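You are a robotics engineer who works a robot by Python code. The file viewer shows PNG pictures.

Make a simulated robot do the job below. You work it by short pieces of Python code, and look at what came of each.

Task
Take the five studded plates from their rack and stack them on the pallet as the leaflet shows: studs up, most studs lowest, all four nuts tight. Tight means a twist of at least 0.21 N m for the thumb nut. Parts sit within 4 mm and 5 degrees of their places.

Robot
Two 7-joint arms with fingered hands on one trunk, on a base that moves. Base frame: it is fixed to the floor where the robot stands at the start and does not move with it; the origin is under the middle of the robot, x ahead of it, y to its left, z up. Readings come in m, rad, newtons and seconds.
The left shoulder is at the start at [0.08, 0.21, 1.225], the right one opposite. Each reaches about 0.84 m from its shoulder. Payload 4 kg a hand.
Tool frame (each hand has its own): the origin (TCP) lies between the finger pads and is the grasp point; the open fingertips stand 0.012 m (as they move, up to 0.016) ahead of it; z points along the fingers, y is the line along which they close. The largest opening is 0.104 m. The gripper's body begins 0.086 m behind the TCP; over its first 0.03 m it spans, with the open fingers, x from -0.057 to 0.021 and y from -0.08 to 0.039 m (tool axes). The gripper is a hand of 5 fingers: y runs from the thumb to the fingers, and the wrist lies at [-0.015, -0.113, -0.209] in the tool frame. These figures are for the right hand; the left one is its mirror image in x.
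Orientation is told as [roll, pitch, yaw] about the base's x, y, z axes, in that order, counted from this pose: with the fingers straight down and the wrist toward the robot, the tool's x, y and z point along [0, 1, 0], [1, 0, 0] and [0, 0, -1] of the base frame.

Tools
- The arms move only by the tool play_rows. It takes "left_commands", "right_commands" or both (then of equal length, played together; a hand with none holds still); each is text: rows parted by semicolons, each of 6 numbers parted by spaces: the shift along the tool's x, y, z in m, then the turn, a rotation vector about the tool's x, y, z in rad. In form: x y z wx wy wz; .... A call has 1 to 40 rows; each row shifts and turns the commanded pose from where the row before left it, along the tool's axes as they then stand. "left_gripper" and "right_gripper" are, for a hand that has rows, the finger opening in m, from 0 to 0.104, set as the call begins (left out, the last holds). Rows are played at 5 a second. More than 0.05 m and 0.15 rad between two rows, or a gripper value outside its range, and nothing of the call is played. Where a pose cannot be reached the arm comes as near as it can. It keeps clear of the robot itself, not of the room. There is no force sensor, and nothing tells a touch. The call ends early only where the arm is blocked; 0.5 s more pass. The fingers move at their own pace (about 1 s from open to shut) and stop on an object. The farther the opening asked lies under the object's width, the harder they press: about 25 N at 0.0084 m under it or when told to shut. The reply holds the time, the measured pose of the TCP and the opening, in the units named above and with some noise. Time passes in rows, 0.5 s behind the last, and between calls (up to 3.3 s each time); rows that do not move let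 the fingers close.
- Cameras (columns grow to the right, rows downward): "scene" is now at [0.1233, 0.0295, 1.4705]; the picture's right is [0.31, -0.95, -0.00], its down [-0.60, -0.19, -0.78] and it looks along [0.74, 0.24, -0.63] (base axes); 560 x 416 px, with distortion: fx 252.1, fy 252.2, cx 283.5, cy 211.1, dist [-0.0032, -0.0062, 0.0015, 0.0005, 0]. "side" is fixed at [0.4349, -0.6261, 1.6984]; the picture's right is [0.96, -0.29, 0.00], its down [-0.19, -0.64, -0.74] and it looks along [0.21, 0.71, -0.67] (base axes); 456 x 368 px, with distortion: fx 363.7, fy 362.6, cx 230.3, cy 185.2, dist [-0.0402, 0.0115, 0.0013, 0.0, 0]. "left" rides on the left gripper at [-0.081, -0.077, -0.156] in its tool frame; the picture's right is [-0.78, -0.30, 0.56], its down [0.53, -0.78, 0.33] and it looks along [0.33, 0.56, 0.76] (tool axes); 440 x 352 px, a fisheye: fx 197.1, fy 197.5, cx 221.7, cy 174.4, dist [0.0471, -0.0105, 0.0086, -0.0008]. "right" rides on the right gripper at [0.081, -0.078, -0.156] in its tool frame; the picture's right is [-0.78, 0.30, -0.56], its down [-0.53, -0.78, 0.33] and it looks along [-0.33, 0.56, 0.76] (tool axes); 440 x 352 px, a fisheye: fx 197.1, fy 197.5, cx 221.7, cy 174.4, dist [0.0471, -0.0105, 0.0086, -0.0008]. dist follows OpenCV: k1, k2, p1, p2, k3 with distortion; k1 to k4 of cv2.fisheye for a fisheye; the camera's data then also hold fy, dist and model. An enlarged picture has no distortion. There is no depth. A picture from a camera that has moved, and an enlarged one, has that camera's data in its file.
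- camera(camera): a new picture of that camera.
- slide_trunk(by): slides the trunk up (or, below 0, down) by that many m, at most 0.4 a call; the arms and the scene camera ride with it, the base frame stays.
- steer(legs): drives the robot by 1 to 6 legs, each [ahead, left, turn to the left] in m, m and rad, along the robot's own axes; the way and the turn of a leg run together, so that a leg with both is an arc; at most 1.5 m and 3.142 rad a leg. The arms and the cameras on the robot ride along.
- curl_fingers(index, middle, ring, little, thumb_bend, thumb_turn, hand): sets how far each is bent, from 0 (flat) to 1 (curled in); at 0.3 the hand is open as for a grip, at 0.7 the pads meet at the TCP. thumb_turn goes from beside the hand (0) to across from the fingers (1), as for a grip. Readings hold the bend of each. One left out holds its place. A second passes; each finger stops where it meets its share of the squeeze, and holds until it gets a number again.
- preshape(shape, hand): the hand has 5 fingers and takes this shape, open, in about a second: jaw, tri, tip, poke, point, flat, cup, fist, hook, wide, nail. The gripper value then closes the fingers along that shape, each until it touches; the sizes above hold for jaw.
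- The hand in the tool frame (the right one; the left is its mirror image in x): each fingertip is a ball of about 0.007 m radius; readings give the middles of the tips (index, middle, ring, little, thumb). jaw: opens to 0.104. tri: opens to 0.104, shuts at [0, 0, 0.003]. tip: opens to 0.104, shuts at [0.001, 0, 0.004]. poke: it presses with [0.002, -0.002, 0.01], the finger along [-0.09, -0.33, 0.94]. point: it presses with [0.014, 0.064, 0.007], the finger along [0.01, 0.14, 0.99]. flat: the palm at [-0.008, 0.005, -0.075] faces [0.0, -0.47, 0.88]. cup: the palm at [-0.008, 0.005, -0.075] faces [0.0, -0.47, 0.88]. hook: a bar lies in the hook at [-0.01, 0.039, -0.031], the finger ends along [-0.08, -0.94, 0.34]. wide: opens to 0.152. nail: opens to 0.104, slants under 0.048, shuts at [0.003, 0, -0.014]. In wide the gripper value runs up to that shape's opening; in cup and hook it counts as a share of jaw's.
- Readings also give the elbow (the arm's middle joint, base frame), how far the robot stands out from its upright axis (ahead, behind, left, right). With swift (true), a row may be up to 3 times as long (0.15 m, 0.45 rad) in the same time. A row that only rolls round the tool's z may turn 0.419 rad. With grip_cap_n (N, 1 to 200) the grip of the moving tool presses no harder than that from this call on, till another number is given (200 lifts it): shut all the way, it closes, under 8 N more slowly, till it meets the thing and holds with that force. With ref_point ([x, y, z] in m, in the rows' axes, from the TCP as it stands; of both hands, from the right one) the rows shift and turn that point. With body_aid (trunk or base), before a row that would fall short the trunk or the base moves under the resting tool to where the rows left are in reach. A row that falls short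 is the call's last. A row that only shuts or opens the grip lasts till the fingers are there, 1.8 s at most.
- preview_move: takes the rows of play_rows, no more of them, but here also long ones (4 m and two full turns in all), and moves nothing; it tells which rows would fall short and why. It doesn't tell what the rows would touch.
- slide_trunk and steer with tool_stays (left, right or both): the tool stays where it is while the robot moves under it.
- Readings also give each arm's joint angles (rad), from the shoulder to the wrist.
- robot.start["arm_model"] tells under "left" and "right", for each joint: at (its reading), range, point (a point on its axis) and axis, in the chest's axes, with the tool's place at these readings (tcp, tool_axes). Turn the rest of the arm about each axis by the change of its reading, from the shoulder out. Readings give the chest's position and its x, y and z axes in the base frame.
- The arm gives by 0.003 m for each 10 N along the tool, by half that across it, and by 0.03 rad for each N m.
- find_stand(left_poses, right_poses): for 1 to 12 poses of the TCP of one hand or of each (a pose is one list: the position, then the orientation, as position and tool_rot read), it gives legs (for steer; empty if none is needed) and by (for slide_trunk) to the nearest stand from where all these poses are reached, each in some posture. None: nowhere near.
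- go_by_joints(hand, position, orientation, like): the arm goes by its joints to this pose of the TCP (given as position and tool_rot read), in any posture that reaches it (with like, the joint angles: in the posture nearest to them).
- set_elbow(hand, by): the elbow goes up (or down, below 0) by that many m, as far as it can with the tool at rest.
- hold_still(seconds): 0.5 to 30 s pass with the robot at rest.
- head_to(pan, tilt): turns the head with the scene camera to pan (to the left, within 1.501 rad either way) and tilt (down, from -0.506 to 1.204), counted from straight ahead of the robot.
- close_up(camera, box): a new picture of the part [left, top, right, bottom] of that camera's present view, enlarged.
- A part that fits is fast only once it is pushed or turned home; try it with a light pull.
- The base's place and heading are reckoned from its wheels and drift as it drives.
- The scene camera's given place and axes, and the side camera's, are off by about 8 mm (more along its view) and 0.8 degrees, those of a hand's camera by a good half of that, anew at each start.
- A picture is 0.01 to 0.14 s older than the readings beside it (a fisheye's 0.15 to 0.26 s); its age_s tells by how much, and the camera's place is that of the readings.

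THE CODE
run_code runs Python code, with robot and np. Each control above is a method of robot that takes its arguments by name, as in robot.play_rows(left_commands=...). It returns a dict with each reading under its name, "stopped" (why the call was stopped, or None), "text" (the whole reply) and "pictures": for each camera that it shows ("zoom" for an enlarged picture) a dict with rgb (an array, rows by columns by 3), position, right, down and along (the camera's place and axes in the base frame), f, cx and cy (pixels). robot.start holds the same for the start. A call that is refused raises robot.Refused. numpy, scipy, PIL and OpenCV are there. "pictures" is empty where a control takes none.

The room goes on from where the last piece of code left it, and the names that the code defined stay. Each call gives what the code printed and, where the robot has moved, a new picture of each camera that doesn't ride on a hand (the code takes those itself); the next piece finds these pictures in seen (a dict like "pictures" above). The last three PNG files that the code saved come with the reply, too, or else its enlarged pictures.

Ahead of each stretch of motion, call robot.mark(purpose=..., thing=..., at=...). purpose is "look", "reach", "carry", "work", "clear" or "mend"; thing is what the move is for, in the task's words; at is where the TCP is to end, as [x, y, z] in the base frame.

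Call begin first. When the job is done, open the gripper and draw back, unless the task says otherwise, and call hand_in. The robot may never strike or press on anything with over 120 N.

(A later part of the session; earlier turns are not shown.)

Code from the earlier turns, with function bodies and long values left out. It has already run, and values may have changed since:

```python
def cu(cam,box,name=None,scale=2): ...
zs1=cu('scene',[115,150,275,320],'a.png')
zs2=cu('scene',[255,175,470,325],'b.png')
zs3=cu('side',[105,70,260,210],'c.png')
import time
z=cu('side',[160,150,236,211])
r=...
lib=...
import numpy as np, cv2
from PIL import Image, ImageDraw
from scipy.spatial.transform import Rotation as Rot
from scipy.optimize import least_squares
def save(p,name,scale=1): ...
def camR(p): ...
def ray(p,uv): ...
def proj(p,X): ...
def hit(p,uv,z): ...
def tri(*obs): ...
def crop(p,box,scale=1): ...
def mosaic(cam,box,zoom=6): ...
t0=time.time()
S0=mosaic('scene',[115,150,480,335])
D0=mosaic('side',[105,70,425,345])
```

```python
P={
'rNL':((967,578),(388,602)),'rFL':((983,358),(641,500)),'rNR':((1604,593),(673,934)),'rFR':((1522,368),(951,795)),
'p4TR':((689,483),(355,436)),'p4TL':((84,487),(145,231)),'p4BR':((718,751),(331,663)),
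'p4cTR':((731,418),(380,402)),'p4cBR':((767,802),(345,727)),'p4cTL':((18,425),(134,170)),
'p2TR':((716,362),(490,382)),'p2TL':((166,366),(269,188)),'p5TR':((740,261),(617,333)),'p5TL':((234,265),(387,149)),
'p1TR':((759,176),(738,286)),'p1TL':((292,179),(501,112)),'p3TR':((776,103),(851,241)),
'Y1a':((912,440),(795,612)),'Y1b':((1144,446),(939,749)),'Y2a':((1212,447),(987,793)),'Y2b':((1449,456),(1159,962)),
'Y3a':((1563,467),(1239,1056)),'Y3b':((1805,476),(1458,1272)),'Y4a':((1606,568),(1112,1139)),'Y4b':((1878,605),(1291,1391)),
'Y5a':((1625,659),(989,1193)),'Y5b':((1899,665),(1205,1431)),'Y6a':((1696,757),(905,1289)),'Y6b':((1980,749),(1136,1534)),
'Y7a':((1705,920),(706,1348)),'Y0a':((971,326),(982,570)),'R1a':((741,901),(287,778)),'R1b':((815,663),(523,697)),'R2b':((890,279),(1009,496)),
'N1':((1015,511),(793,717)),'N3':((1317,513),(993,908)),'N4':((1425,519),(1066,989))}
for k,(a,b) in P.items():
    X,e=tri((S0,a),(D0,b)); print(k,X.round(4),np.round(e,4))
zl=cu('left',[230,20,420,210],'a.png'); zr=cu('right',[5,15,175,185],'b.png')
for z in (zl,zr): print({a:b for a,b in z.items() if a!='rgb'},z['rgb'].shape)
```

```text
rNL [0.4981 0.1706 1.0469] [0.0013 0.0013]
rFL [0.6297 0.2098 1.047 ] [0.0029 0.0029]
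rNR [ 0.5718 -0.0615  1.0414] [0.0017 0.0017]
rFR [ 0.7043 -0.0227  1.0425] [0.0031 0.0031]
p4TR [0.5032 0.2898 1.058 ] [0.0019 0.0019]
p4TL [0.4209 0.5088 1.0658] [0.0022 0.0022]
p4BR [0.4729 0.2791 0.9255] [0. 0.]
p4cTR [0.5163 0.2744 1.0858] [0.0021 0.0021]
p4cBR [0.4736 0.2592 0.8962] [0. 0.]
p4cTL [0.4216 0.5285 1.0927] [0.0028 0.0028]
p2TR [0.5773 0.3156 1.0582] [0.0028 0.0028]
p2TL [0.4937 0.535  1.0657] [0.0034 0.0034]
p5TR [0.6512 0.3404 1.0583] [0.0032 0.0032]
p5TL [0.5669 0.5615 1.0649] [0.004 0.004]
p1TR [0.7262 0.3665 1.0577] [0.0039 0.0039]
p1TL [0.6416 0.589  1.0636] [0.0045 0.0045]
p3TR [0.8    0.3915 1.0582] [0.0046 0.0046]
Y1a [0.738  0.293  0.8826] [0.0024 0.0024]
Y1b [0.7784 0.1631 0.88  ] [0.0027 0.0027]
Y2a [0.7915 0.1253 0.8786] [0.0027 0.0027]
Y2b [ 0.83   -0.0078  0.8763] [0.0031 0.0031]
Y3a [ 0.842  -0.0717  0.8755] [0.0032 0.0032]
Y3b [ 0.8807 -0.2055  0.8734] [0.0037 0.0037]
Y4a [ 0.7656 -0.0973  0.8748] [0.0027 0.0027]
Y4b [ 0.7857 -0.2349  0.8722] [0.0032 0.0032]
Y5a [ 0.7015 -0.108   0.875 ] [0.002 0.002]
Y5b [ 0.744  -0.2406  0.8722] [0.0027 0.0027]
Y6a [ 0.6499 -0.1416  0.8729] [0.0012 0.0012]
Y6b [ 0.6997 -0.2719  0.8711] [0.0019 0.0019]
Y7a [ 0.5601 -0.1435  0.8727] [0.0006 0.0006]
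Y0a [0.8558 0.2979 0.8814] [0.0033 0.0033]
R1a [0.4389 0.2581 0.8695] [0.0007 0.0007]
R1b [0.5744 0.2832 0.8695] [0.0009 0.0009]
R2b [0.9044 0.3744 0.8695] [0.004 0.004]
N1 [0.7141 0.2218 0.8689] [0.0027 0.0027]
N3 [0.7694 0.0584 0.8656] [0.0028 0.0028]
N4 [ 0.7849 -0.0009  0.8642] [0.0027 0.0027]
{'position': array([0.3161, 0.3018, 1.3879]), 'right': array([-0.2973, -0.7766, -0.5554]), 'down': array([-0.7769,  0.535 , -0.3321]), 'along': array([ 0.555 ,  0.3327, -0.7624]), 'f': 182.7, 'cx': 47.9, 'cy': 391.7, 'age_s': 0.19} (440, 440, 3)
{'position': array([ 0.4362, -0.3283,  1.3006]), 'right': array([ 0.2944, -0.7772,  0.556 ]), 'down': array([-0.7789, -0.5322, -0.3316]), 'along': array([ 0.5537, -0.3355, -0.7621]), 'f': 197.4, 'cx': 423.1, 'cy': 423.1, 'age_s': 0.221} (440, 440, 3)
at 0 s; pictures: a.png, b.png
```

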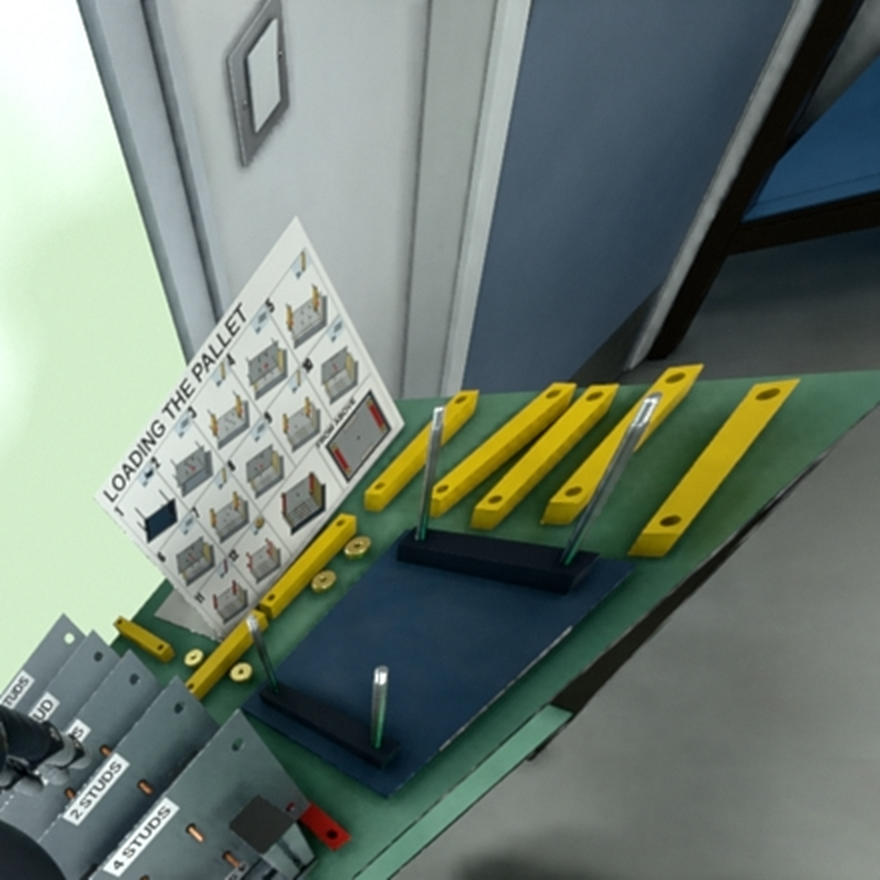

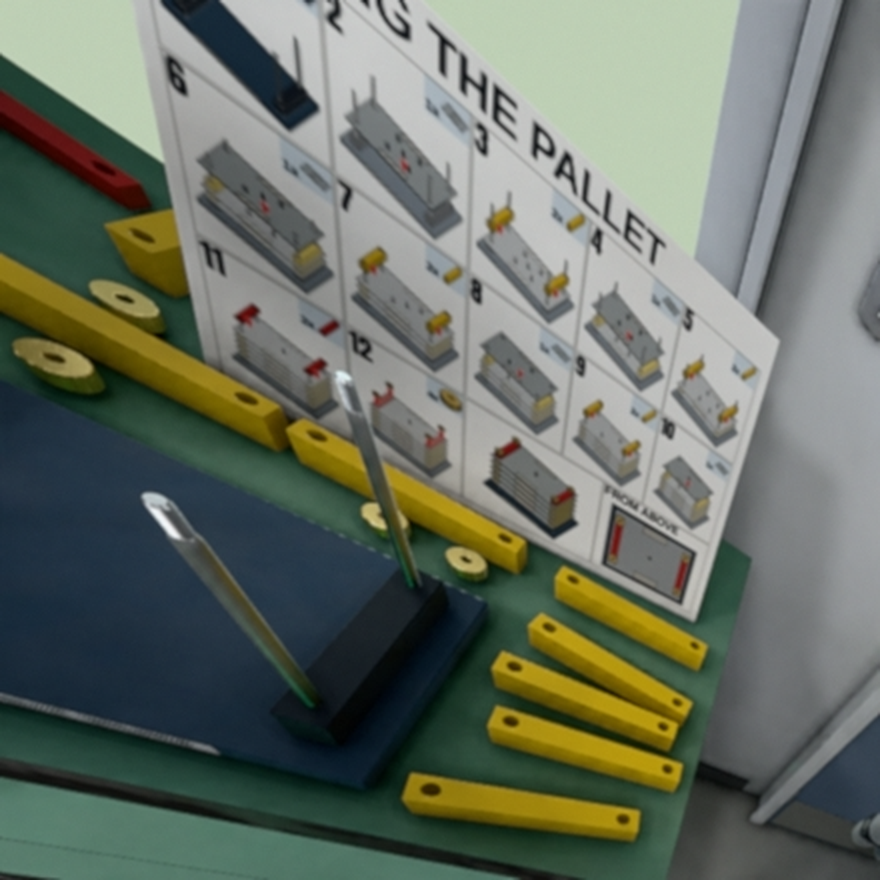

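```python
lib2=r'''
def bil(img,pts):
    pts=np.asarray(pts,np.float32)
    sh=pts.shape[:-1]
    m=pts.reshape(1,-1,2)
    if m.shape[1]>30000:
        return np.concatenate([bil(img,c) for c in np.array_split(pts.reshape(-1,2),m.shape[1]//30000+1)]).reshape(sh+(-1,))
    o=cv2.remap(img,m[...,0],m[...,1],cv2.INTER_LINEAR,borderMode=cv2.BORDER_REPLICATE)
    return o.reshape(sh+(-1,))
def circ(C,n,r,N=48):
    n=np.array(n,float); n/=np.linalg.norm(n); a=np.cross(n,[0.3,0.5,0.81]); a/=np.linalg.norm(a); b=np.cross(n,a)
    t=np.linspace(0,2*np.pi,N,endpoint=False)
    return np.array(C)+r*(np.cos(t)[:,None]*a+np.sin(t)[:,None]*b)
def fit_hole(p,C,n,r,search=4,rs=(1.0,)):
    """shift the projected circle in the picture to the strongest colour edge; gives the centre pixel"""
    img=cv2.GaussianBlur(p['rgb'].astype(np.float32),(0,0),0.7)
    c=proj(p,C); best=None
    for s in rs:
        e=proj(p,circ(C,n,r*s))-c
        tg=np.roll(e,-1,0)-np.roll(e,1,0); nr=np.c_[tg[:,1],-tg[:,0]]; nr/=np.linalg.norm(nr,axis=1,keepdims=True)
        c0=c.copy()
        for rng,st in ((search,0.5),(0.6,0.1)):
            g=np.arange(-rng,rng+1e-6,st); G=np.stack(np.meshgrid(g,g),-1).reshape(-1,2)+c0
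            a=bil(img,G[:,None]+e+nr*1.0); b=bil(img,G[:,None]+e-nr*1.0)
            sc=np.sqrt(np.linalg.norm(a-b,axis=2)+1).mean(1); i=sc.argmax(); c0=G[i]
        if best is None or sc[i]>best[1]: best=(c0,float(sc[i]),s)
    return best
def sheet(items,name,half=24,scale=4,cols=8):
    """items: (picture, uv, label[, polyline list])"""
    T=[]
    for it in items:
        p,uv,lab=it[:3]
        l,t=int(round(uv[0]))-half,int(round(uv[1]))-half
        q=crop(p,[l,t,l+2*half,t+2*half],scale); im=q['rgb'].copy()
        f=lambda w:((np.array(w)-[l,t]+0.5)*scale-0.5)
        c=f(uv); cv2.drawMarker(im,(int(round(c[0])),int(round(c[1]))),(255,0,255),cv2.MARKER_CROSS,9,1)
        if len(it)>3:
            for pl in it[3]:
                for w in f(pl): cv2.circle(im,(int(round(w[0])),int(round(w[1]))),1,(0,255,255),-1)
        cv2.putText(im,lab,(2,12),cv2.FONT_HERSHEY_SIMPLEX,0.45,(255,255,255),1); T.append(im)
    cols=min(cols,len(T))
    while len(T)%cols: T.append(np.zeros_like(T[0]))
    save(np.vstack([np.hstack(T[i:i+cols]) for i in range(0,len(T),cols)]),name)
def box_at(cam_pic,X,zoom=6):
    H,W=cam_pic['rgb'].shape[:2]; u,v=proj(cam_pic,X); w,h=W/zoom,H/zoom
    l=min(max(u-w/2,0),W-w); t=min(max(v-h/2,0),H-h)
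    return [float(l),float(t),float(l+w),float(t+h)]
def grid(p,name,step=50,scale=1):
    im=cv2.resize(p['rgb'],None,fx=scale,fy=scale,interpolation=cv2.INTER_CUBIC) if scale!=1 else p['rgb'].copy()
    H,W=p['rgb'].shape[:2]
    for x in range(0,W,step):
        X=int((x+0.5)*scale); cv2.line(im,(X,0),(X,8),(255,0,255),1); cv2.putText(im,str(x),(X+2,18),cv2.FONT_HERSHEY_SIMPLEX,0.4,(255,0,255),1)
    for y in range(0,H,step):
        Y=int((y+0.5)*scale); cv2.line(im,(0,Y),(8,Y),(255,0,255),1); cv2.putText(im,str(y),(10,Y+4),cv2.FONT_HERSHEY_SIMPLEX,0.4,(255,0,255),1)
    save(im,name)
'''
open('/workdir/lib1.py','w').write(lib2); exec(lib2)
X0={k:tri((S0,a),(D0,b))[0] for k,(a,b) in P.items()}
th=0.30; fw=np.array([np.cos(th),np.sin(th),0]); lf=np.array([-np.sin(th),np.cos(th),0]); UP=np.array([0,0,1.])
npl=-fw*np.cos(0.235)+UP*np.sin(0.235)
OBS={}; items=[]
for k,(a,b) in P.items():
    for nm,p,uv in (('S',S0,a),('D',D0,b)):
        o=np.array(p['position']); C=o+ray(p,uv)*np.linalg.norm(X0[k]-o)
        if k[0] in 'YR': n,r=UP,0.0065
        elif k[0]=='N': n,r=UP,0.0042
        elif k[0]=='p' and 'c' not in k: n,r=npl,0.0065
        else:
            OBS[(k,nm)]=np.array(uv,float); items.append((p,uv,k+nm)); continue
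        c,sc,s=fit_hole(p,C,n,r,3,rs=(0.85,0.9,0.95,1,1.05,1.1))
        OBS[(k,nm)]=c
        items.append((p,c,'%s%s %.1f'%(k,nm,r*s*2000),[proj(p,circ(C,n,r*s,16))-proj(p,C)+c]))
sheet(items,'a.png',cols=10)
```

```text
at 0 s; pictures: a.png
```

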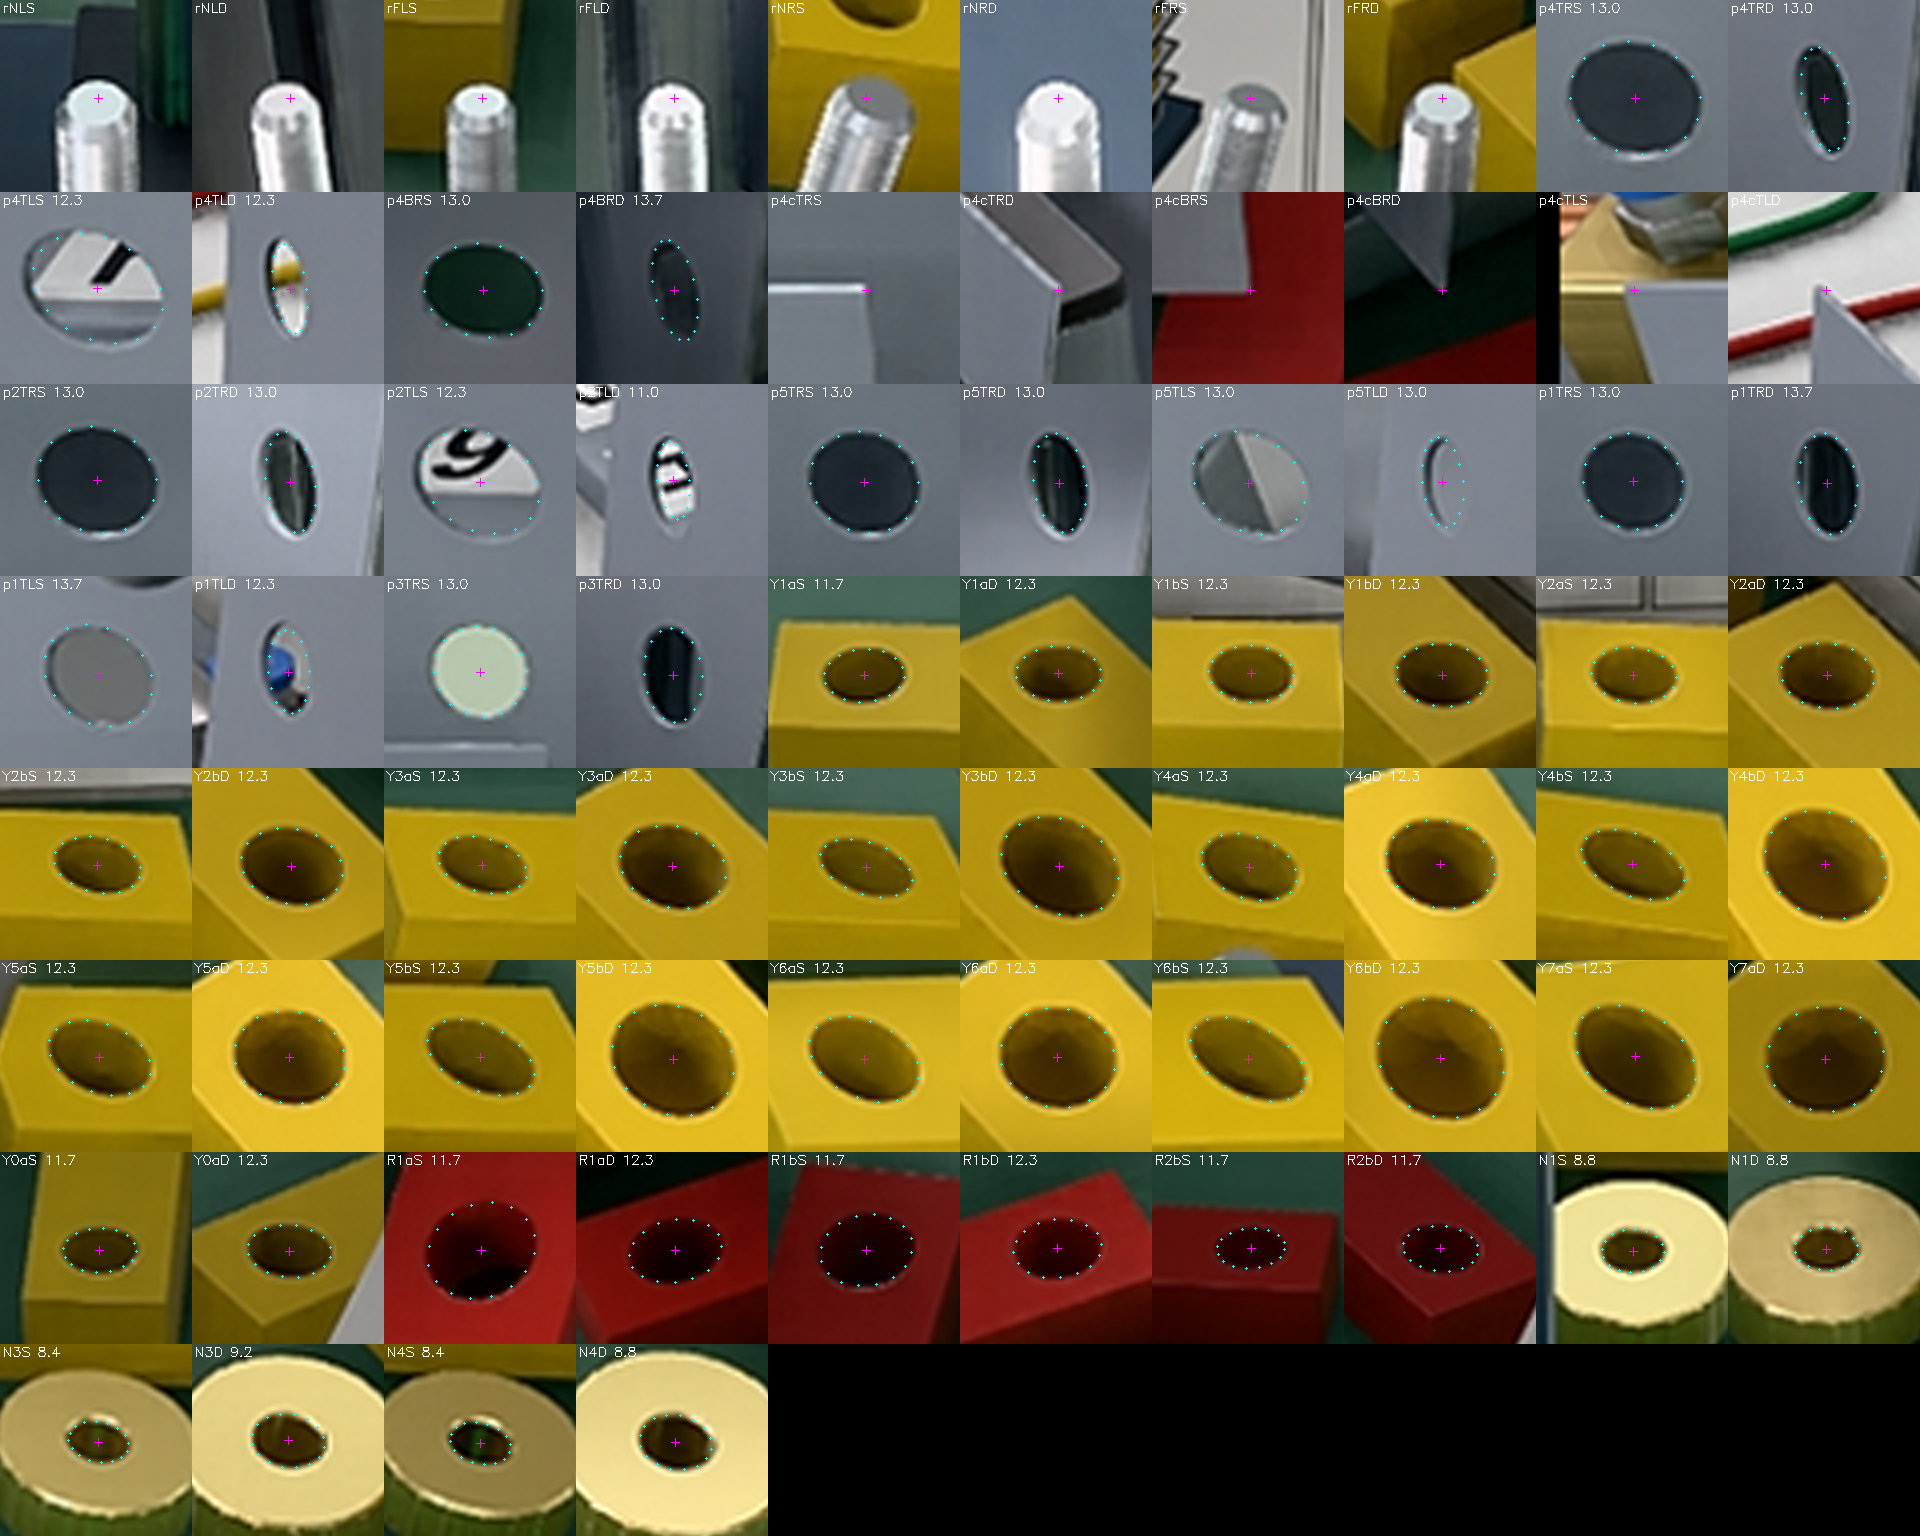

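```python
HC={c:robot.camera(camera=c)['pictures'][c] for c in ('left','right')}
HZ={}
def hz(c,X,zoom=6,base=None):
    return robot.close_up(camera=c,box=box_at(base or HC[c],X,zoom))['pictures']['zoom']
keysL=['rNL','rFL','rNR','rFR','p4TR','p2TR','p5TR','p3TR','Y1a','Y2b','Y3b','Y7a','R1a','N1','N3','Y0a']
keysR=['rNR','rFR','Y2a','Y2b','Y3a','Y3b','Y4b','Y5a','Y6b','Y7a','N4','Y1b']
items=[]
for c,ks in (('left',keysL),('right',keysR)):
    for k in ks:
        z=hz(c,X0[k]); HZ[(k,c)]=z
        items.append((z,proj(z,X0[k]),k+c[0]))
sheet(items,'a.png',half=40,scale=3,cols=7)
print({k:round(v['f']) for k,v in HZ.items()})
```

```text
{('rNL', 'left'): 703, ('rFL', 'left'): 889, ('rNR', 'left'): 286, ('rFR', 'left'): 274, ('p4TR', 'left'): 999, ('p2TR', 'left'): 1067, ('p5TR', 'left'): 1095, ('p3TR', 'left'): 1072, ('Y1a', 'left'): 1041, ('Y2b', 'left'): 665, ('Y3b', 'left'): 283, ('Y7a', 'left'): 247, ('R1a', 'left'): 827, ('N1', 'left'): 948, ('N3', 'left'): 734, ('Y0a', 'left'): 1052, ('rNR', 'right'): 265, ('rFR', 'right'): 314, ('Y2a', 'right'): 296, ('Y2b', 'right'): 534, ('Y3a', 'right'): 649, ('Y3b', 'right'): 892, ('Y4b', 'right'): 907, ('Y5a', 'right'): 616, ('Y6b', 'right'): 935, ('Y7a', 'right'): 561, ('N4', 'right'): 499, ('Y1b', 'right'): 306}
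at 0 s; pictures: a.png
```

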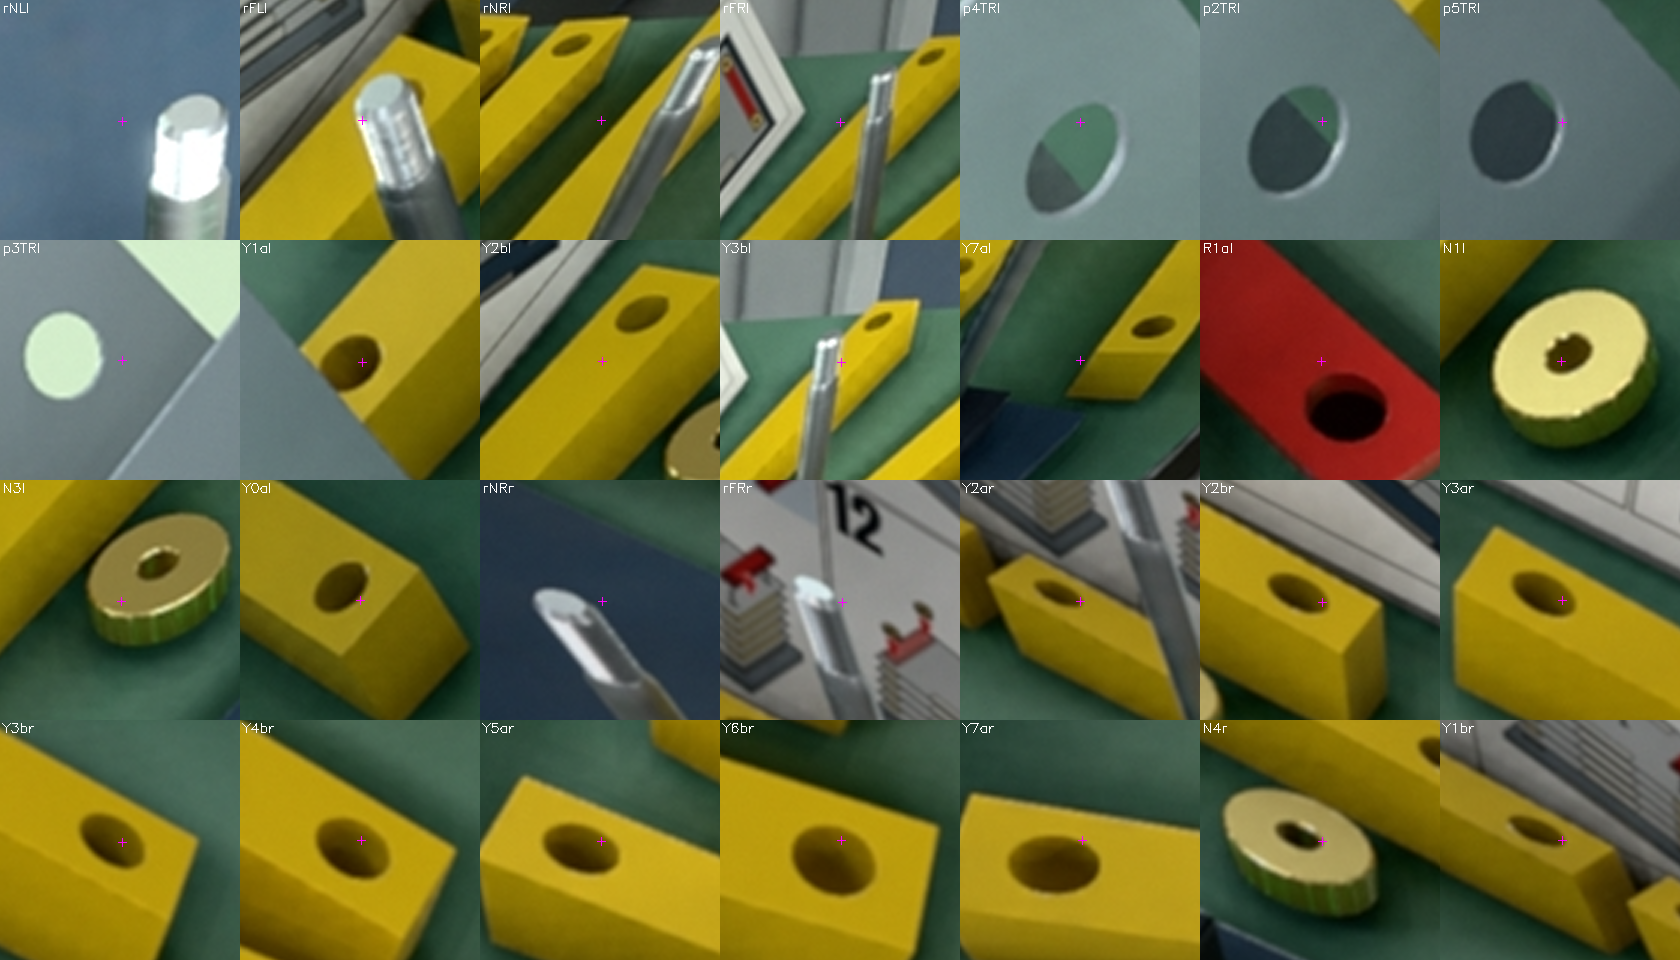

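```python
def unsheet(items,xy,half,scale,cols):
    s=2*half*scale; i=int(xy[1]//s)*cols+int(xy[0]//s); uv=items[i][1]
    l,t=int(round(uv[0]))-half,int(round(uv[1]))-half
    return i,(np.array([xy[0]%s,xy[1]%s])+0.5)/scale-0.5+[l,t]
pk=[(194,112),(380,91),(703,52),(884,74),(1075,158),(1297,139),(1516,132),(62,355),(350,363),(642,313),(878,321),(1153,326),(1346,407),(1568,353),(158,563),(341,587),(559,602),(814,587),(1056,593),(1298,593),(1543,593),(112,841),(352,848),(581,849),(834,860),(1053,864),(1298,835),(1534,831)]
meta=lambda p:{k:v for k,v in p.items() if k!='rgb'}
BA=[]  # (point key, camera name, picture meta, uv, sigma px)
for (k,nm),uv in OBS.items():
    BA.append((k,'scene' if nm=='S' else 'side',meta(S0 if nm=='S' else D0),uv,0.4 if k[0] in 'YR' else 0.7))
ks=[(k,'left') for k in keysL]+[(k,'right') for k in keysR]
for xy in pk:
    i,uv=unsheet(items,xy,40,3,7); k,c=ks[i]; BA.append((k,c,meta(HZ[(k,c)]),uv,0.7))
BA+= [('Y7b','scene',meta(S0),np.array([2000,884.]),0.7),('Y0b','scene',meta(S0),np.array([986,211.]),0.7),('R2a','side',meta(D0),np.array([887,388.]),0.7),('N2','side',meta(D0),np.array([910,641.]),0.7),('p3TL','side',meta(D0),np.array([608,77.]),0.7)]
X0['Y7b']=hit(S0,(2000,884),0.872);X0['Y0b']=hit(S0,(986,211),0.88);X0['R2a']=hit(D0,(887,388),0.87);X0['N2']=hit(D0,(910,641),0.869);X0['p3TL']=hit(D0,(608,77),1.063)
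CAMS=['scene','side','left','right']
COR={c:np.zeros(6) for c in CAMS}
def fix(p,c,cor=None):
    d=COR[c] if cor is None else cor
    R=camR(p); q=dict(p); R2=R@Rot.from_rotvec(d[3:]).as_matrix()
    q['position']=np.array(p['position'])+R@d[:3]; q['right'],q['down'],q['along']=R2.T
    return q
def bundle():
    keys=sorted({b[0] for b in BA}); idx={k:i for i,k in enumerate(keys)}
    def res(x):
        cor=x[:24].reshape(4,6); X=x[24:].reshape(-1,3); G=lambda k:X[idx[k]]; r=[]
        for k,c,m,uv,s in BA: r+=list((proj(fix(m,c,cor[CAMS.index(c)]),G(k))-uv)/s)
        for i,c in enumerate(CAMS):
            f=1 if i<2 else 0.55
            r+=list(cor[i,:3]/(np.array([0.005,0.005,0.008])*f))+list(cor[i,3:]/(0.008*f))
        for grp in ([k for k in keys if k[0]=='Y'],[k for k in keys if k[0]=='R'],[k for k in keys if k[0]=='N'],[k for k in keys if k[0]=='r'],[k for k in keys if k[0]=='p' and k[2]=='T']):
            z=np.array([G(k)[2] for k in grp]); r+=list((z-z.mean())/0.0002)
        L=[np.linalg.norm(G(a)-G(b)) for a,b in [('Y%da'%i,'Y%db'%i) for i in range(8)]+[('R1a','R1b'),('R2a','R2b'),('rNL','rFL'),('rNR','rFR'),('p4TR','p4BR')]]
        r+=list((np.array(L)-np.mean(L))/0.0002)
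        L2=[np.linalg.norm(G(a)-G(b)) for a,b in [('p%dTL'%i,'p%dTR'%i) for i in range(1,6)]+[('rNL','rNR'),('rFL','rFR')]]
        r+=list((np.array(L2)-np.mean(L2))/0.0003)
        bundle.L=(L,L2)
        return np.array(r)
    x0=np.r_[np.concatenate([COR[c] for c in CAMS]),np.concatenate([X0[k] for k in keys])]
    s=least_squares(res,x0,loss='soft_l1',x_scale=0.001)
    cov=np.linalg.inv(s.jac.T@s.jac)
    for i,c in enumerate(CAMS): COR[c]=s.x[6*i:6*i+6]; print(c,(COR[c][:3]*1000).round(1),np.degrees(COR[c][3:]).round(2),(np.sqrt(np.diag(cov))[6*i:6*i+3]*1000).round(1))
    for k in keys: X0[k]=s.x[24+3*idx[k]:27+3*idx[k]]
    print('rms',np.sqrt(np.mean(s.fun[:2*len(BA)]**2)),np.round(bundle.L[0],4),np.round(bundle.L[1],4))
    i=24+3*idx['rNL']; print('sd',np.sqrt(np.diag(cov))[i:i+3])
    return s
s=bundle()
for k in sorted(X0): print(k,X0[k].round(4))
```

```text
scene [  0.7  -1.5 -21.2] [-0.04 -0.45 -0.32] [2.2 2.1 3.6]
side [-7.7  1.6 -2.6] [-0.01  0.11  0.22] [3.8 2.7 4.4]
left [ 1.   0.3 13.8] [-0.31  0.21 -0.05] [2.5 2.3 4.1]
right [ 0.6 -2.  -0.8] [-0.34  0.1  -0.08] [2.4 2.6 3.9]
rms 0.462028843848303 [0.1395 0.1395 0.1396 0.1396 0.1395 0.1395 0.1395 0.1395 0.1396 0.1395
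 0.1395 0.1395 0.1395] [0.2488 0.2488 0.2489 0.2486 0.249  0.2484 0.2488]
sd [0.00337587 0.00247224 0.00411818]
N1 [0.7102 0.2257 0.8668]
N2 [0.796  0.2679 0.8668]
N3 [0.7641 0.0582 0.8668]
N4 [ 0.7788 -0.002   0.8668]
R1a [0.4328 0.2634 0.8647]
R1b [0.5699 0.2894 0.8648]
R2a [0.8718 0.5193 0.8648]
R2b [0.9049 0.3838 0.8648]
Y0a [0.8542 0.3041 0.8787]
Y0b [0.9886 0.3414 0.8787]
Y1a [0.7356 0.2993 0.8788]
Y1b [0.7753 0.1655 0.8788]
Y2a [0.7873 0.1262 0.8788]
Y2b [ 0.8244 -0.0084  0.8788]
Y3a [ 0.8362 -0.0733  0.8788]
Y3b [ 0.8729 -0.2079  0.8787]
Y4a [ 0.7592 -0.0996  0.8788]
Y4b [ 0.7775 -0.2379  0.8788]
Y5a [ 0.6948 -0.1106  0.8788]
Y5b [ 0.736  -0.2438  0.8788]
Y6a [ 0.6419 -0.1449  0.8787]
Y6b [ 0.691  -0.2755  0.8788]
Y7a [ 0.552  -0.1473  0.8788]
Y7b [ 0.6129 -0.2728  0.8787]
p1TL [0.642  0.6103 1.056 ]
p1TR [0.7245 0.3755 1.056 ]
p2TL [0.4918 0.5577 1.0561]
p2TR [0.5741 0.3229 1.056 ]
p3TL [0.7172 0.6366 1.0561]
p3TR [0.7997 0.4018 1.056 ]
p4BR [0.4676 0.2856 0.9205]
p4TL [0.4166 0.5313 1.0559]
p4TR [0.499  0.2967 1.056 ]
p4cBR [0.4679 0.2649 0.8912]
p4cTL [0.4177 0.5532 1.0832]
p4cTR [0.5123 0.2807 1.0842]
p5TL [0.5662 0.584  1.0561]
p5TR [0.6493 0.3493 1.056 ]
rFL [0.6261 0.2132 1.0467]
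rFR [ 0.6985 -0.0248  1.0467]
rNL [0.4927 0.1726 1.0467]
rNR [ 0.565  -0.0651  1.0465]
at 0 s; pictures: none, as the robot has not moved
```

```python
H1=mosaic('scene',[20,70,190,225],zoom=6)
H2=mosaic('side',[20,0,150,100],zoom=6)
R0=np.array([[0,1,0],[1,0,0],[0,0,-1.]]).T
def rpy2R(rpy): return Rot.from_euler('xyz',rpy).as_matrix()@R0
def R2rpy(R): return Rot.from_matrix(R@R0.T).as_euler('xyz')
st=robot.start
def tips(r,h):
    return np.array(r[h+'_position'])+np.array(r[h+'_fingertips'])@rpy2R(r[h+'_tool_rot']).T
def draw(p,pts,name=None,r=None,col=(255,0,255),im=None):
    im=p['rgb'].copy() if im is None else im
    for X in np.array(pts).reshape(-1,3):
        u=proj(p,X); d=(X-p['position'])@np.array(p['along'])
        if d<0.01 or np.abs(u).max()>1e4: continue
        c=(int(round(u[0])),int(round(u[1])))
        if r: cv2.circle(im,c,int(round(r*p['f']/d)),col,1)
        cv2.drawMarker(im,c,col,cv2.MARKER_CROSS,7,1)
    if name: save(im,name)
    return im
draw(fix(H1,'scene'),tips(st,'left'),'a.png',0.007); draw(fix(H2,'side'),tips(st,'left'),'b.png',0.007)
```

```text
at 0 s; pictures: a.png, b.png
```

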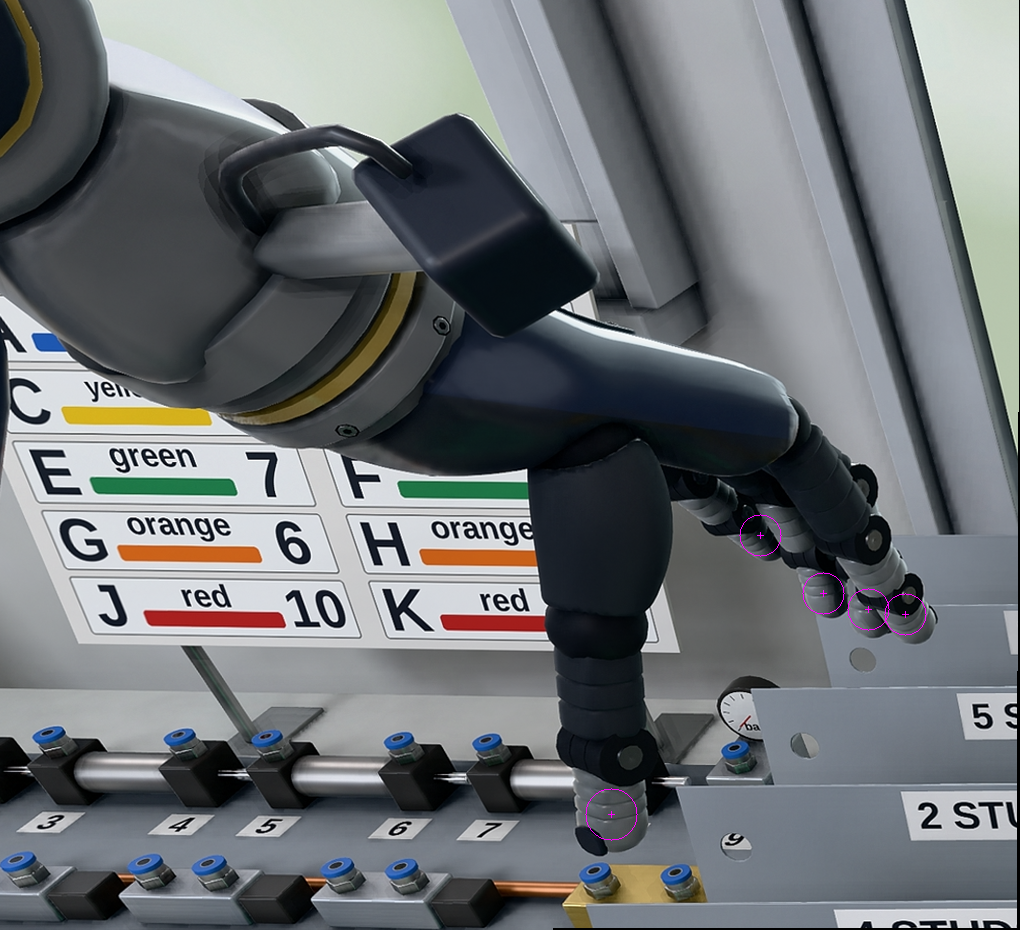

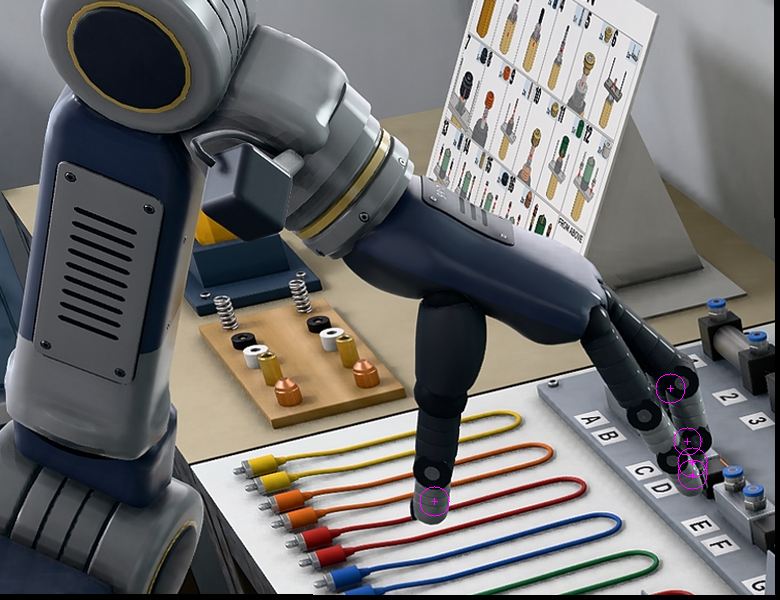

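```python
SF,DF=fix(S0,'scene'),fix(D0,'side')
def setframe():
    global PC,fw,lf,TH,TR
    PC=np.mean([X0[k] for k in ('rNL','rFL','rNR','rFR')],0); PC[2]=0
    lf=(X0['rNL']+X0['rFL']-X0['rNR']-X0['rFR']); lf[2]=0; lf/=np.linalg.norm(lf); fw=np.cross(lf,UP); TH=np.arctan2(fw[1],fw[0]); TR=np.array([fw,lf,UP]).T
setframe()
toT=lambda X:(np.array(X)-PC)@TR
toB=lambda U:np.array(U)@TR.T+PC
print(PC,TH)
for k in sorted(X0): print(k,toT(X0[k]).round(4),end='; ')
print()
Q={'table FL':((91,991),(32,556)),'table BR':((1746,312),(1918,1090)),
'pal top NL':((893,921),(324,857)),'pal top FL':((928,560),(683,698)),'pal top FR':((1503,572),(1040,1070)),'pal top NR':((1612,940),(645,1295)),
'railL near top l':((941,838),(377,823)),'railL near top r':((1005,840),(401,857)),'railL near bot r':((1003,873),(407,890)),
'railR near top l':((1498,852),(633,1156)),'railR near top r':((1567,853),(666,1198)),'railR near bot r':((1556,887),(668,1232)),
'rodNR base':((1528,820),(681,1160)),'rodFR base':((1468,590),(931,1022)),'rodNL base':((972,807),(418,823)),
'leaf BR':((1739,430),(1534,1216)),'leaf BL':((1072,430),(936,722)),
'Y6 top near r':((2021,768),(1139,1577)),'Y6 bot near r':((2001,802),(1135,1611)),'Y6 top far r':((1998,730),(1184,1546)),'Y6 top near l':((1672,779),(863,1281)),
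'R1 top near r':((764,927),(271,798)),'R1 bot near r':((762,947),(275,816)),'R1 top near l':((709,922),(256,772)),
'postR top':((552,610),(210,448)),'postL top':((137,613),(81,315)),
'stud base':((485,548),(267,407)),'stud tip':((471,571),(236,414)),'stud base l':((314,550),(208,347)),
'rack near r bot':((666,938),(245,765)),
}
for k,(a,b) in Q.items():
    X,e=tri((SF,a),(DF,b)); print(k,toT(X).round(4),np.round(e,4))
p=fix(robot.start['pictures']['scene'],'scene')
for k,a,b in (('leaf TL',(294,142),(1172,236)),('leaf TR',(409,140),(1916,657))):
    X,e=tri((p,a),(DF,b)); print(k,toT(X).round(4),np.round(e,4))
```

```text
[0.59556619 0.07396729 0.        ] 0.29524248309566403
N1 [0.1539 0.1118 0.8668]; N2 [0.2482 0.1272 0.8668]; N3 [ 0.1567 -0.0641  0.8668]; N4 [ 0.1532 -0.126   0.8668]; R1a [-0.1006  0.2286  0.8647]; R1b [0.0382 0.2135 0.8648]; R2a [0.3939 0.3457 0.8648]; R2b [0.3861 0.2064 0.8648]; Y0a [0.3144 0.145  0.8787]; Y0b [0.4539 0.1415 0.8787]; Y1a [0.1996 0.1748 0.8788]; Y1b [0.1986 0.0353 0.8788]; Y2a [ 0.1987 -0.0058  0.8788]; Y2b [ 0.195  -0.1454  0.8788]; Y3a [ 0.1874 -0.2109  0.8788]; Y3b [ 0.1833 -0.3504  0.8787]; Y4a [ 0.1061 -0.2136  0.8788]; Y4b [ 0.0833 -0.3513  0.8788]; Y5a [ 0.0413 -0.2054  0.8788]; Y5b [ 0.0419 -0.3449  0.8788]; Y6a [-0.0193 -0.2229  0.8787]; Y6b [-0.0104 -0.3621  0.8788]; Y7a [-0.106  -0.1991  0.8788]; Y7b [-0.0843 -0.3368  0.8787]; p1TL [0.2005 0.4996 1.056 ]; p1TR [0.2111 0.2509 1.056 ]; p2TL [0.0415 0.493  1.0561]; p2TR [0.0519 0.2444 1.056 ]; p3TL [0.28   0.5029 1.0561]; p3TR [0.2907 0.2542 1.056 ]; p4BR [-0.0609  0.2397  0.9205]; p4TL [-0.0381  0.4896  1.0559]; p4TR [-0.0276  0.2412  1.056 ]; p4cBR [-0.0665  0.2198  0.8912]; p4cTL [-0.0307  0.5103  1.0832]; p4cTR [-0.0195  0.222   1.0842]; p5TL [0.1203 0.4965 1.0561]; p5TR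 [0.1315 0.2478 1.056 ]; rFL [0.0697 0.1243 1.0467]; rFR [ 0.0697 -0.1245  1.0467]; rNL [-0.0697  0.1243  1.0467]; rNR [-0.0697 -0.1241  1.0465]; 
table FL [-0.1441  0.5128  0.85  ] [0.0005 0.0005]
table BR [ 0.4321 -0.4047  0.8458] [0.0262 0.0262]
pal top NL [-0.1116  0.1585  0.8692] [0. 0.]
pal top FL [0.1118 0.1594 0.8672] [0.0001 0.0001]
pal top FR [ 0.1087 -0.1599  0.8708] [0.0001 0.0001]
pal top NR [-0.1116 -0.1587  0.8705] [0.0005 0.0005]
railL near top l [-0.0876  0.1379  0.898 ] [0.0002 0.0002]
railL near top r [-0.0884  0.1092  0.8985] [0.0001 0.0001]
railL near bot r [-0.0878  0.1103  0.8723] [0.0002 0.0002]
railR near top l [-0.086  -0.1097  0.8957] [0. 0.]
railR near top r [-0.0873 -0.1388  0.8989] [0.0004 0.0004]
railR near bot r [-0.0877 -0.1394  0.8737] [0.0008 0.0008]
rodNR base [-0.071  -0.1256  0.899 ] [0.0002 0.0002]
rodFR base [ 0.067  -0.1265  0.9006] [0.0002 0.0002]
rodNL base [-0.0709  0.125   0.8988] [0.0007 0.0007]
leaf BR [ 0.2502 -0.3416  0.8559] [0.0001 0.0001]
leaf BL [0.2314 0.0767 0.8559] [0.0046 0.0046]
Y6 top near r [-0.0214 -0.3759  0.8795] [0. 0.]
Y6 bot near r [-0.0209 -0.3775  0.8523] [0.0004 0.0004]
Y6 top far r [ 0.0017 -0.3762  0.8787] [0.0001 0.0001]
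Y6 top near l [-0.0307 -0.2084  0.8762] [0.0003 0.0003]
R1 top near r [-0.1156  0.2158  0.8677] [0.0002 0.0002]
R1 bot near r [-0.1149  0.2187  0.8506] [0.0002 0.0002]
R1 top near l [-0.1131  0.2411  0.8658] [0.0005 0.0005]
postR top [-0.0895  0.2839  1.0464] [0.0009 0.0009]
postL top [-0.0963  0.4431  1.0455] [0.0002 0.0002]
stud base [-0.0402  0.3289  1.0275] [0.0001 0.0001]
stud tip [-0.0575  0.3285  1.0308] [0.0006 0.0006]
stud base l [-0.0431  0.4006  1.0274] [0.0004 0.0004]
rack near r bot [-0.1126  0.2627  0.8525] [0.0005 0.0005]
leaf TL [0.37   0.0832 1.1158] [0.0002 0.0002]
leaf TR [ 0.3995 -0.3314  1.1147] [0.0013 0.0013]
at 0 s; pictures: none, as the robot has not moved
```

```python
lib3=r'''
AM=robot.start['arm_model']
class Arm:
    def __init__(s,m):
        s.q0=np.array(m['at']); s.rng=np.array(m['range']); s.p=np.array(m['point']); a=np.array(m['axis']); s.a=a/np.linalg.norm(a,axis=1,keepdims=True)
        s.t=np.array(m['tcp']); R=np.array(m['tool_axes']).T; u,_,vt=np.linalg.svd(R); s.R=u@vt
        s.K=[np.array([[0,-w[2],w[1]],[w[2],0,-w[0]],[-w[1],w[0],0]]) for w in s.a]; s.K2=[k@k for k in s.K]
    def fk(s,q):
        R=np.eye(3); t=np.zeros(3); P=np.zeros((7,3)); A=np.zeros((7,3)); d=q-s.q0; sn=np.sin(d); cs=1-np.cos(d)
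        for i in range(7):
            P[i]=R@s.p[i]+t; A[i]=R@s.a[i]
            R=R@(np.eye(3)+sn[i]*s.K[i]+cs[i]*s.K2[i]); t=P[i]-R@s.p[i]
        return R@s.t+t,R@s.R,P,A
    def ik(s,p,R,q,n=60,mid=0.0,margin=0.0):
        q=np.array(q,float); lo,hi=s.rng[:,0]+margin,s.rng[:,1]-margin; q=np.clip(q,lo,hi)
        for it in range(n):
            t,Rt,P,A=s.fk(q); e=np.r_[p-t,0.3*rotvec(R@Rt.T)]
            if np.linalg.norm(e)<1e-4 and (mid==0 or it>8): break
            J=np.vstack([np.cross(A,t-P).T,0.3*A.T]); ne=np.linalg.norm(e)
            if ne>0.15: e=e*0.15/ne
            fr=np.ones(7)
            for _ in range(3):
                Jf=J*fr; Jp=Jf.T@np.linalg.inv(Jf@Jf.T+(1e-4+0.02*min(ne,0.15)**2)*np.eye(6)); dq=Jp@e
                if mid and it<n-12:
                    x=(q-s.rng.mean(1))/((s.rng[:,1]-s.rng[:,0])/2); dq+=(np.diag(fr)-Jp@Jf)@(-mid*x**5*fr)
                bad=((q<=lo+1e-9)&(dq<0))|((q>=hi-1e-9)&(dq>0))
                if not (bad&(fr>0)).any(): break
                fr[bad]=0
            q=np.clip(q+dq,lo,hi)
        t,Rt,P,A=s.fk(q)
        return q,float(np.linalg.norm(np.r_[p-t,0.3*rotvec(R@Rt.T)]))
def rotvec(R):
    v=np.array([R[2,1]-R[1,2],R[0,2]-R[2,0],R[1,0]-R[0,1]])/2; sn=np.linalg.norm(v); c=(np.trace(R)-1)/2
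    if c<-0.95: return Rot.from_matrix(R).as_rotvec()
    return v if sn<1e-9 else v*np.arctan2(sn,c)/sn
ARM={h:Arm(AM[h]) for h in ('left','right')}
Rz=lambda a:Rot.from_euler('z',a).as_matrix()
Ry=lambda a:Rot.from_euler('y',a).as_matrix()
Rx=lambda a:Rot.from_euler('x',a).as_matrix()
rad=np.radians; deg=np.degrees
'''
open('/workdir/lib2.py','w').write(lib3); exec(lib3)
H1F,H2F=fix(H1,'scene'),fix(H2,'side')
pl,Rl=np.array(st['left_position']),rpy2R(st['left_tool_rot'])
for k,(a,b) in {'idx PIP':((874,539),(646,416)),'idx DIP':((909,598),(672,463)),'th IP':((629,757),(431,475)),'screw':((442,325),(401,163)),'screw2':((347,430),(363,216)),
  'cam c1':((458,114),(245,145)),'cam c2':((597,278),(292,176)),'cam c3':((497,336),(280,232)),'cam c4':((354,172),(207,178)),'idx base':((790,430),(594,318)),'th tip':((613,822),(431,507)),'idx tip':((911,621),(689,481)),'th mcp':((597,628),(441,402)),'th base':((598,470),(452,302))}.items():
    X,e=tri((H1F,a),(H2F,b)); print(k,((X-pl)@Rl).round(4),np.round(e,4))
for h in ARM:
    t,R,Pj,A=ARM[h].fk(ARM[h].q0); print(h,((Pj[4:]-t)@R).round(4),(A[6]@R).round(3))
    print(np.linalg.norm(Pj[3]-Pj[1]),np.linalg.norm(Pj[5]-Pj[3]))
```

```text
idx PIP [-0.0195  0.0422 -0.0348] [0.0004 0.0004]
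idx DIP [-0.0183  0.0496 -0.0103] [0.0003 0.0003]
th IP [-0.014  -0.056  -0.0178] [0.0006 0.0006]
screw [ 0.0094 -0.0371 -0.1342] [0.0097 0.0097]
screw2 [ 0.0241 -0.0591 -0.1125] [0.0067 0.0067]
cam c1 [-0.0884 -0.0829 -0.1871] [0.0002 0.0002]
cam c2 [-0.0873 -0.0706 -0.1647] [0.0089 0.0089]
cam c3 [-0.0719 -0.0819 -0.1479] [0.001 0.001]
cam c4 [-0.0836 -0.1002 -0.1787] [0.0034 0.0034]
idx base [-0.0159  0.0281 -0.0776] [0.0021 0.0021]
th tip [-0.0027 -0.0609  0.0029] [0.0003 0.0003]
idx tip [-0.0097  0.0559  0.0034] [0.0004 0.0004]
th mcp [-0.0075 -0.0441 -0.0486] [0.0013 0.0013]
th base [-0.0118 -0.0292 -0.09  ] [0.0021 0.0021]
left [[ 0.0711 -0.2014 -0.0339]
 [ 0.015  -0.1135 -0.2092]
 [ 0.015  -0.0714 -0.1533]] [-0.    -0.602 -0.799]
0.3007535535949658 0.3007461387948314
right [[-0.0514 -0.2794 -0.0963]
 [-0.0151 -0.1135 -0.2092]
 [-0.0151 -0.0713 -0.1533]] [-0.     0.602  0.799]
0.30064944703092333 0.30061540213368976
at 0 s; pictures: none, as the robot has not moved
```

```python
def ortho(p,z,u0,u1,v0,v1,res=0.001):
    us=np.arange(u1,u0,-res); vs=np.arange(v1,v0,-res); V,U=np.meshgrid(vs,us)
    X=toB(np.stack([U,V,np.full_like(U,z)],-1).reshape(-1,3)); uv=proj(p,X).reshape(U.shape+(2,)).astype(np.float32)
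    im=cv2.remap(p['rgb'],uv[...,0],uv[...,1],cv2.INTER_CUBIC)
    stp=0.1 if (u1-u0)>0.3 else 0.01
    for u in np.arange(np.ceil(u0/stp)*stp,u1,stp):
        y=int(round((u1-u)/res)); cv2.line(im,(0,y),(im.shape[1],y),(255,0,255),1); cv2.putText(im,'%.2f'%u,(2,y-2),0,0.4,(255,0,255),1)
    for v in np.arange(np.ceil(v0/stp)*stp,v1,stp):
        x=int(round((v1-v)/res)); cv2.line(im,(x,0),(x,im.shape[0]),(255,0,255),1); cv2.putText(im,'%.2f'%v,(x+2,12),0,0.4,(255,0,255),1)
    return im
save(ortho(DF,0.851,-0.2,0.55,-0.45,0.6),'a.png')
save(ortho(SF,0.851,-0.2,0.55,-0.45,0.6),'b.png')
LF,RF=fix(HC['left'],'left'),fix(HC['right'],'right')
save(np.hstack([ortho(LF,0.25,-1.0,0.1,-0.5,0.6,0.002),ortho(RF,0.25,-1.0,0.1,-0.5,0.6,0.002)]),'c.png',1.5)
print(toT(hit(DF,(867,478),0.851)),toT(hit(DF,(886,306),0.851)),toT(hit(DF,(1775,1018),0.851)),toT(hit(DF,(1918,1090),0.851)),toT(hit(SF,(2174,1053),0.851)),toT(hit(SF,(1058,271),0.851)))
print(toT([0,0,0]))
```

```text
[0.33442906 0.28635932 0.851     ] [0.46801157 0.44573753 0.851     ] [ 0.44297719 -0.32808021  0.851     ] [ 0.46244993 -0.39472166  0.851     ] [-0.14598339 -0.3919382   0.851     ] [0.41812676 0.08806635 0.851     ]
[-0.5913194   0.10252615  0.        ]
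at 0 s; pictures: a.png, b.png, c.png
```

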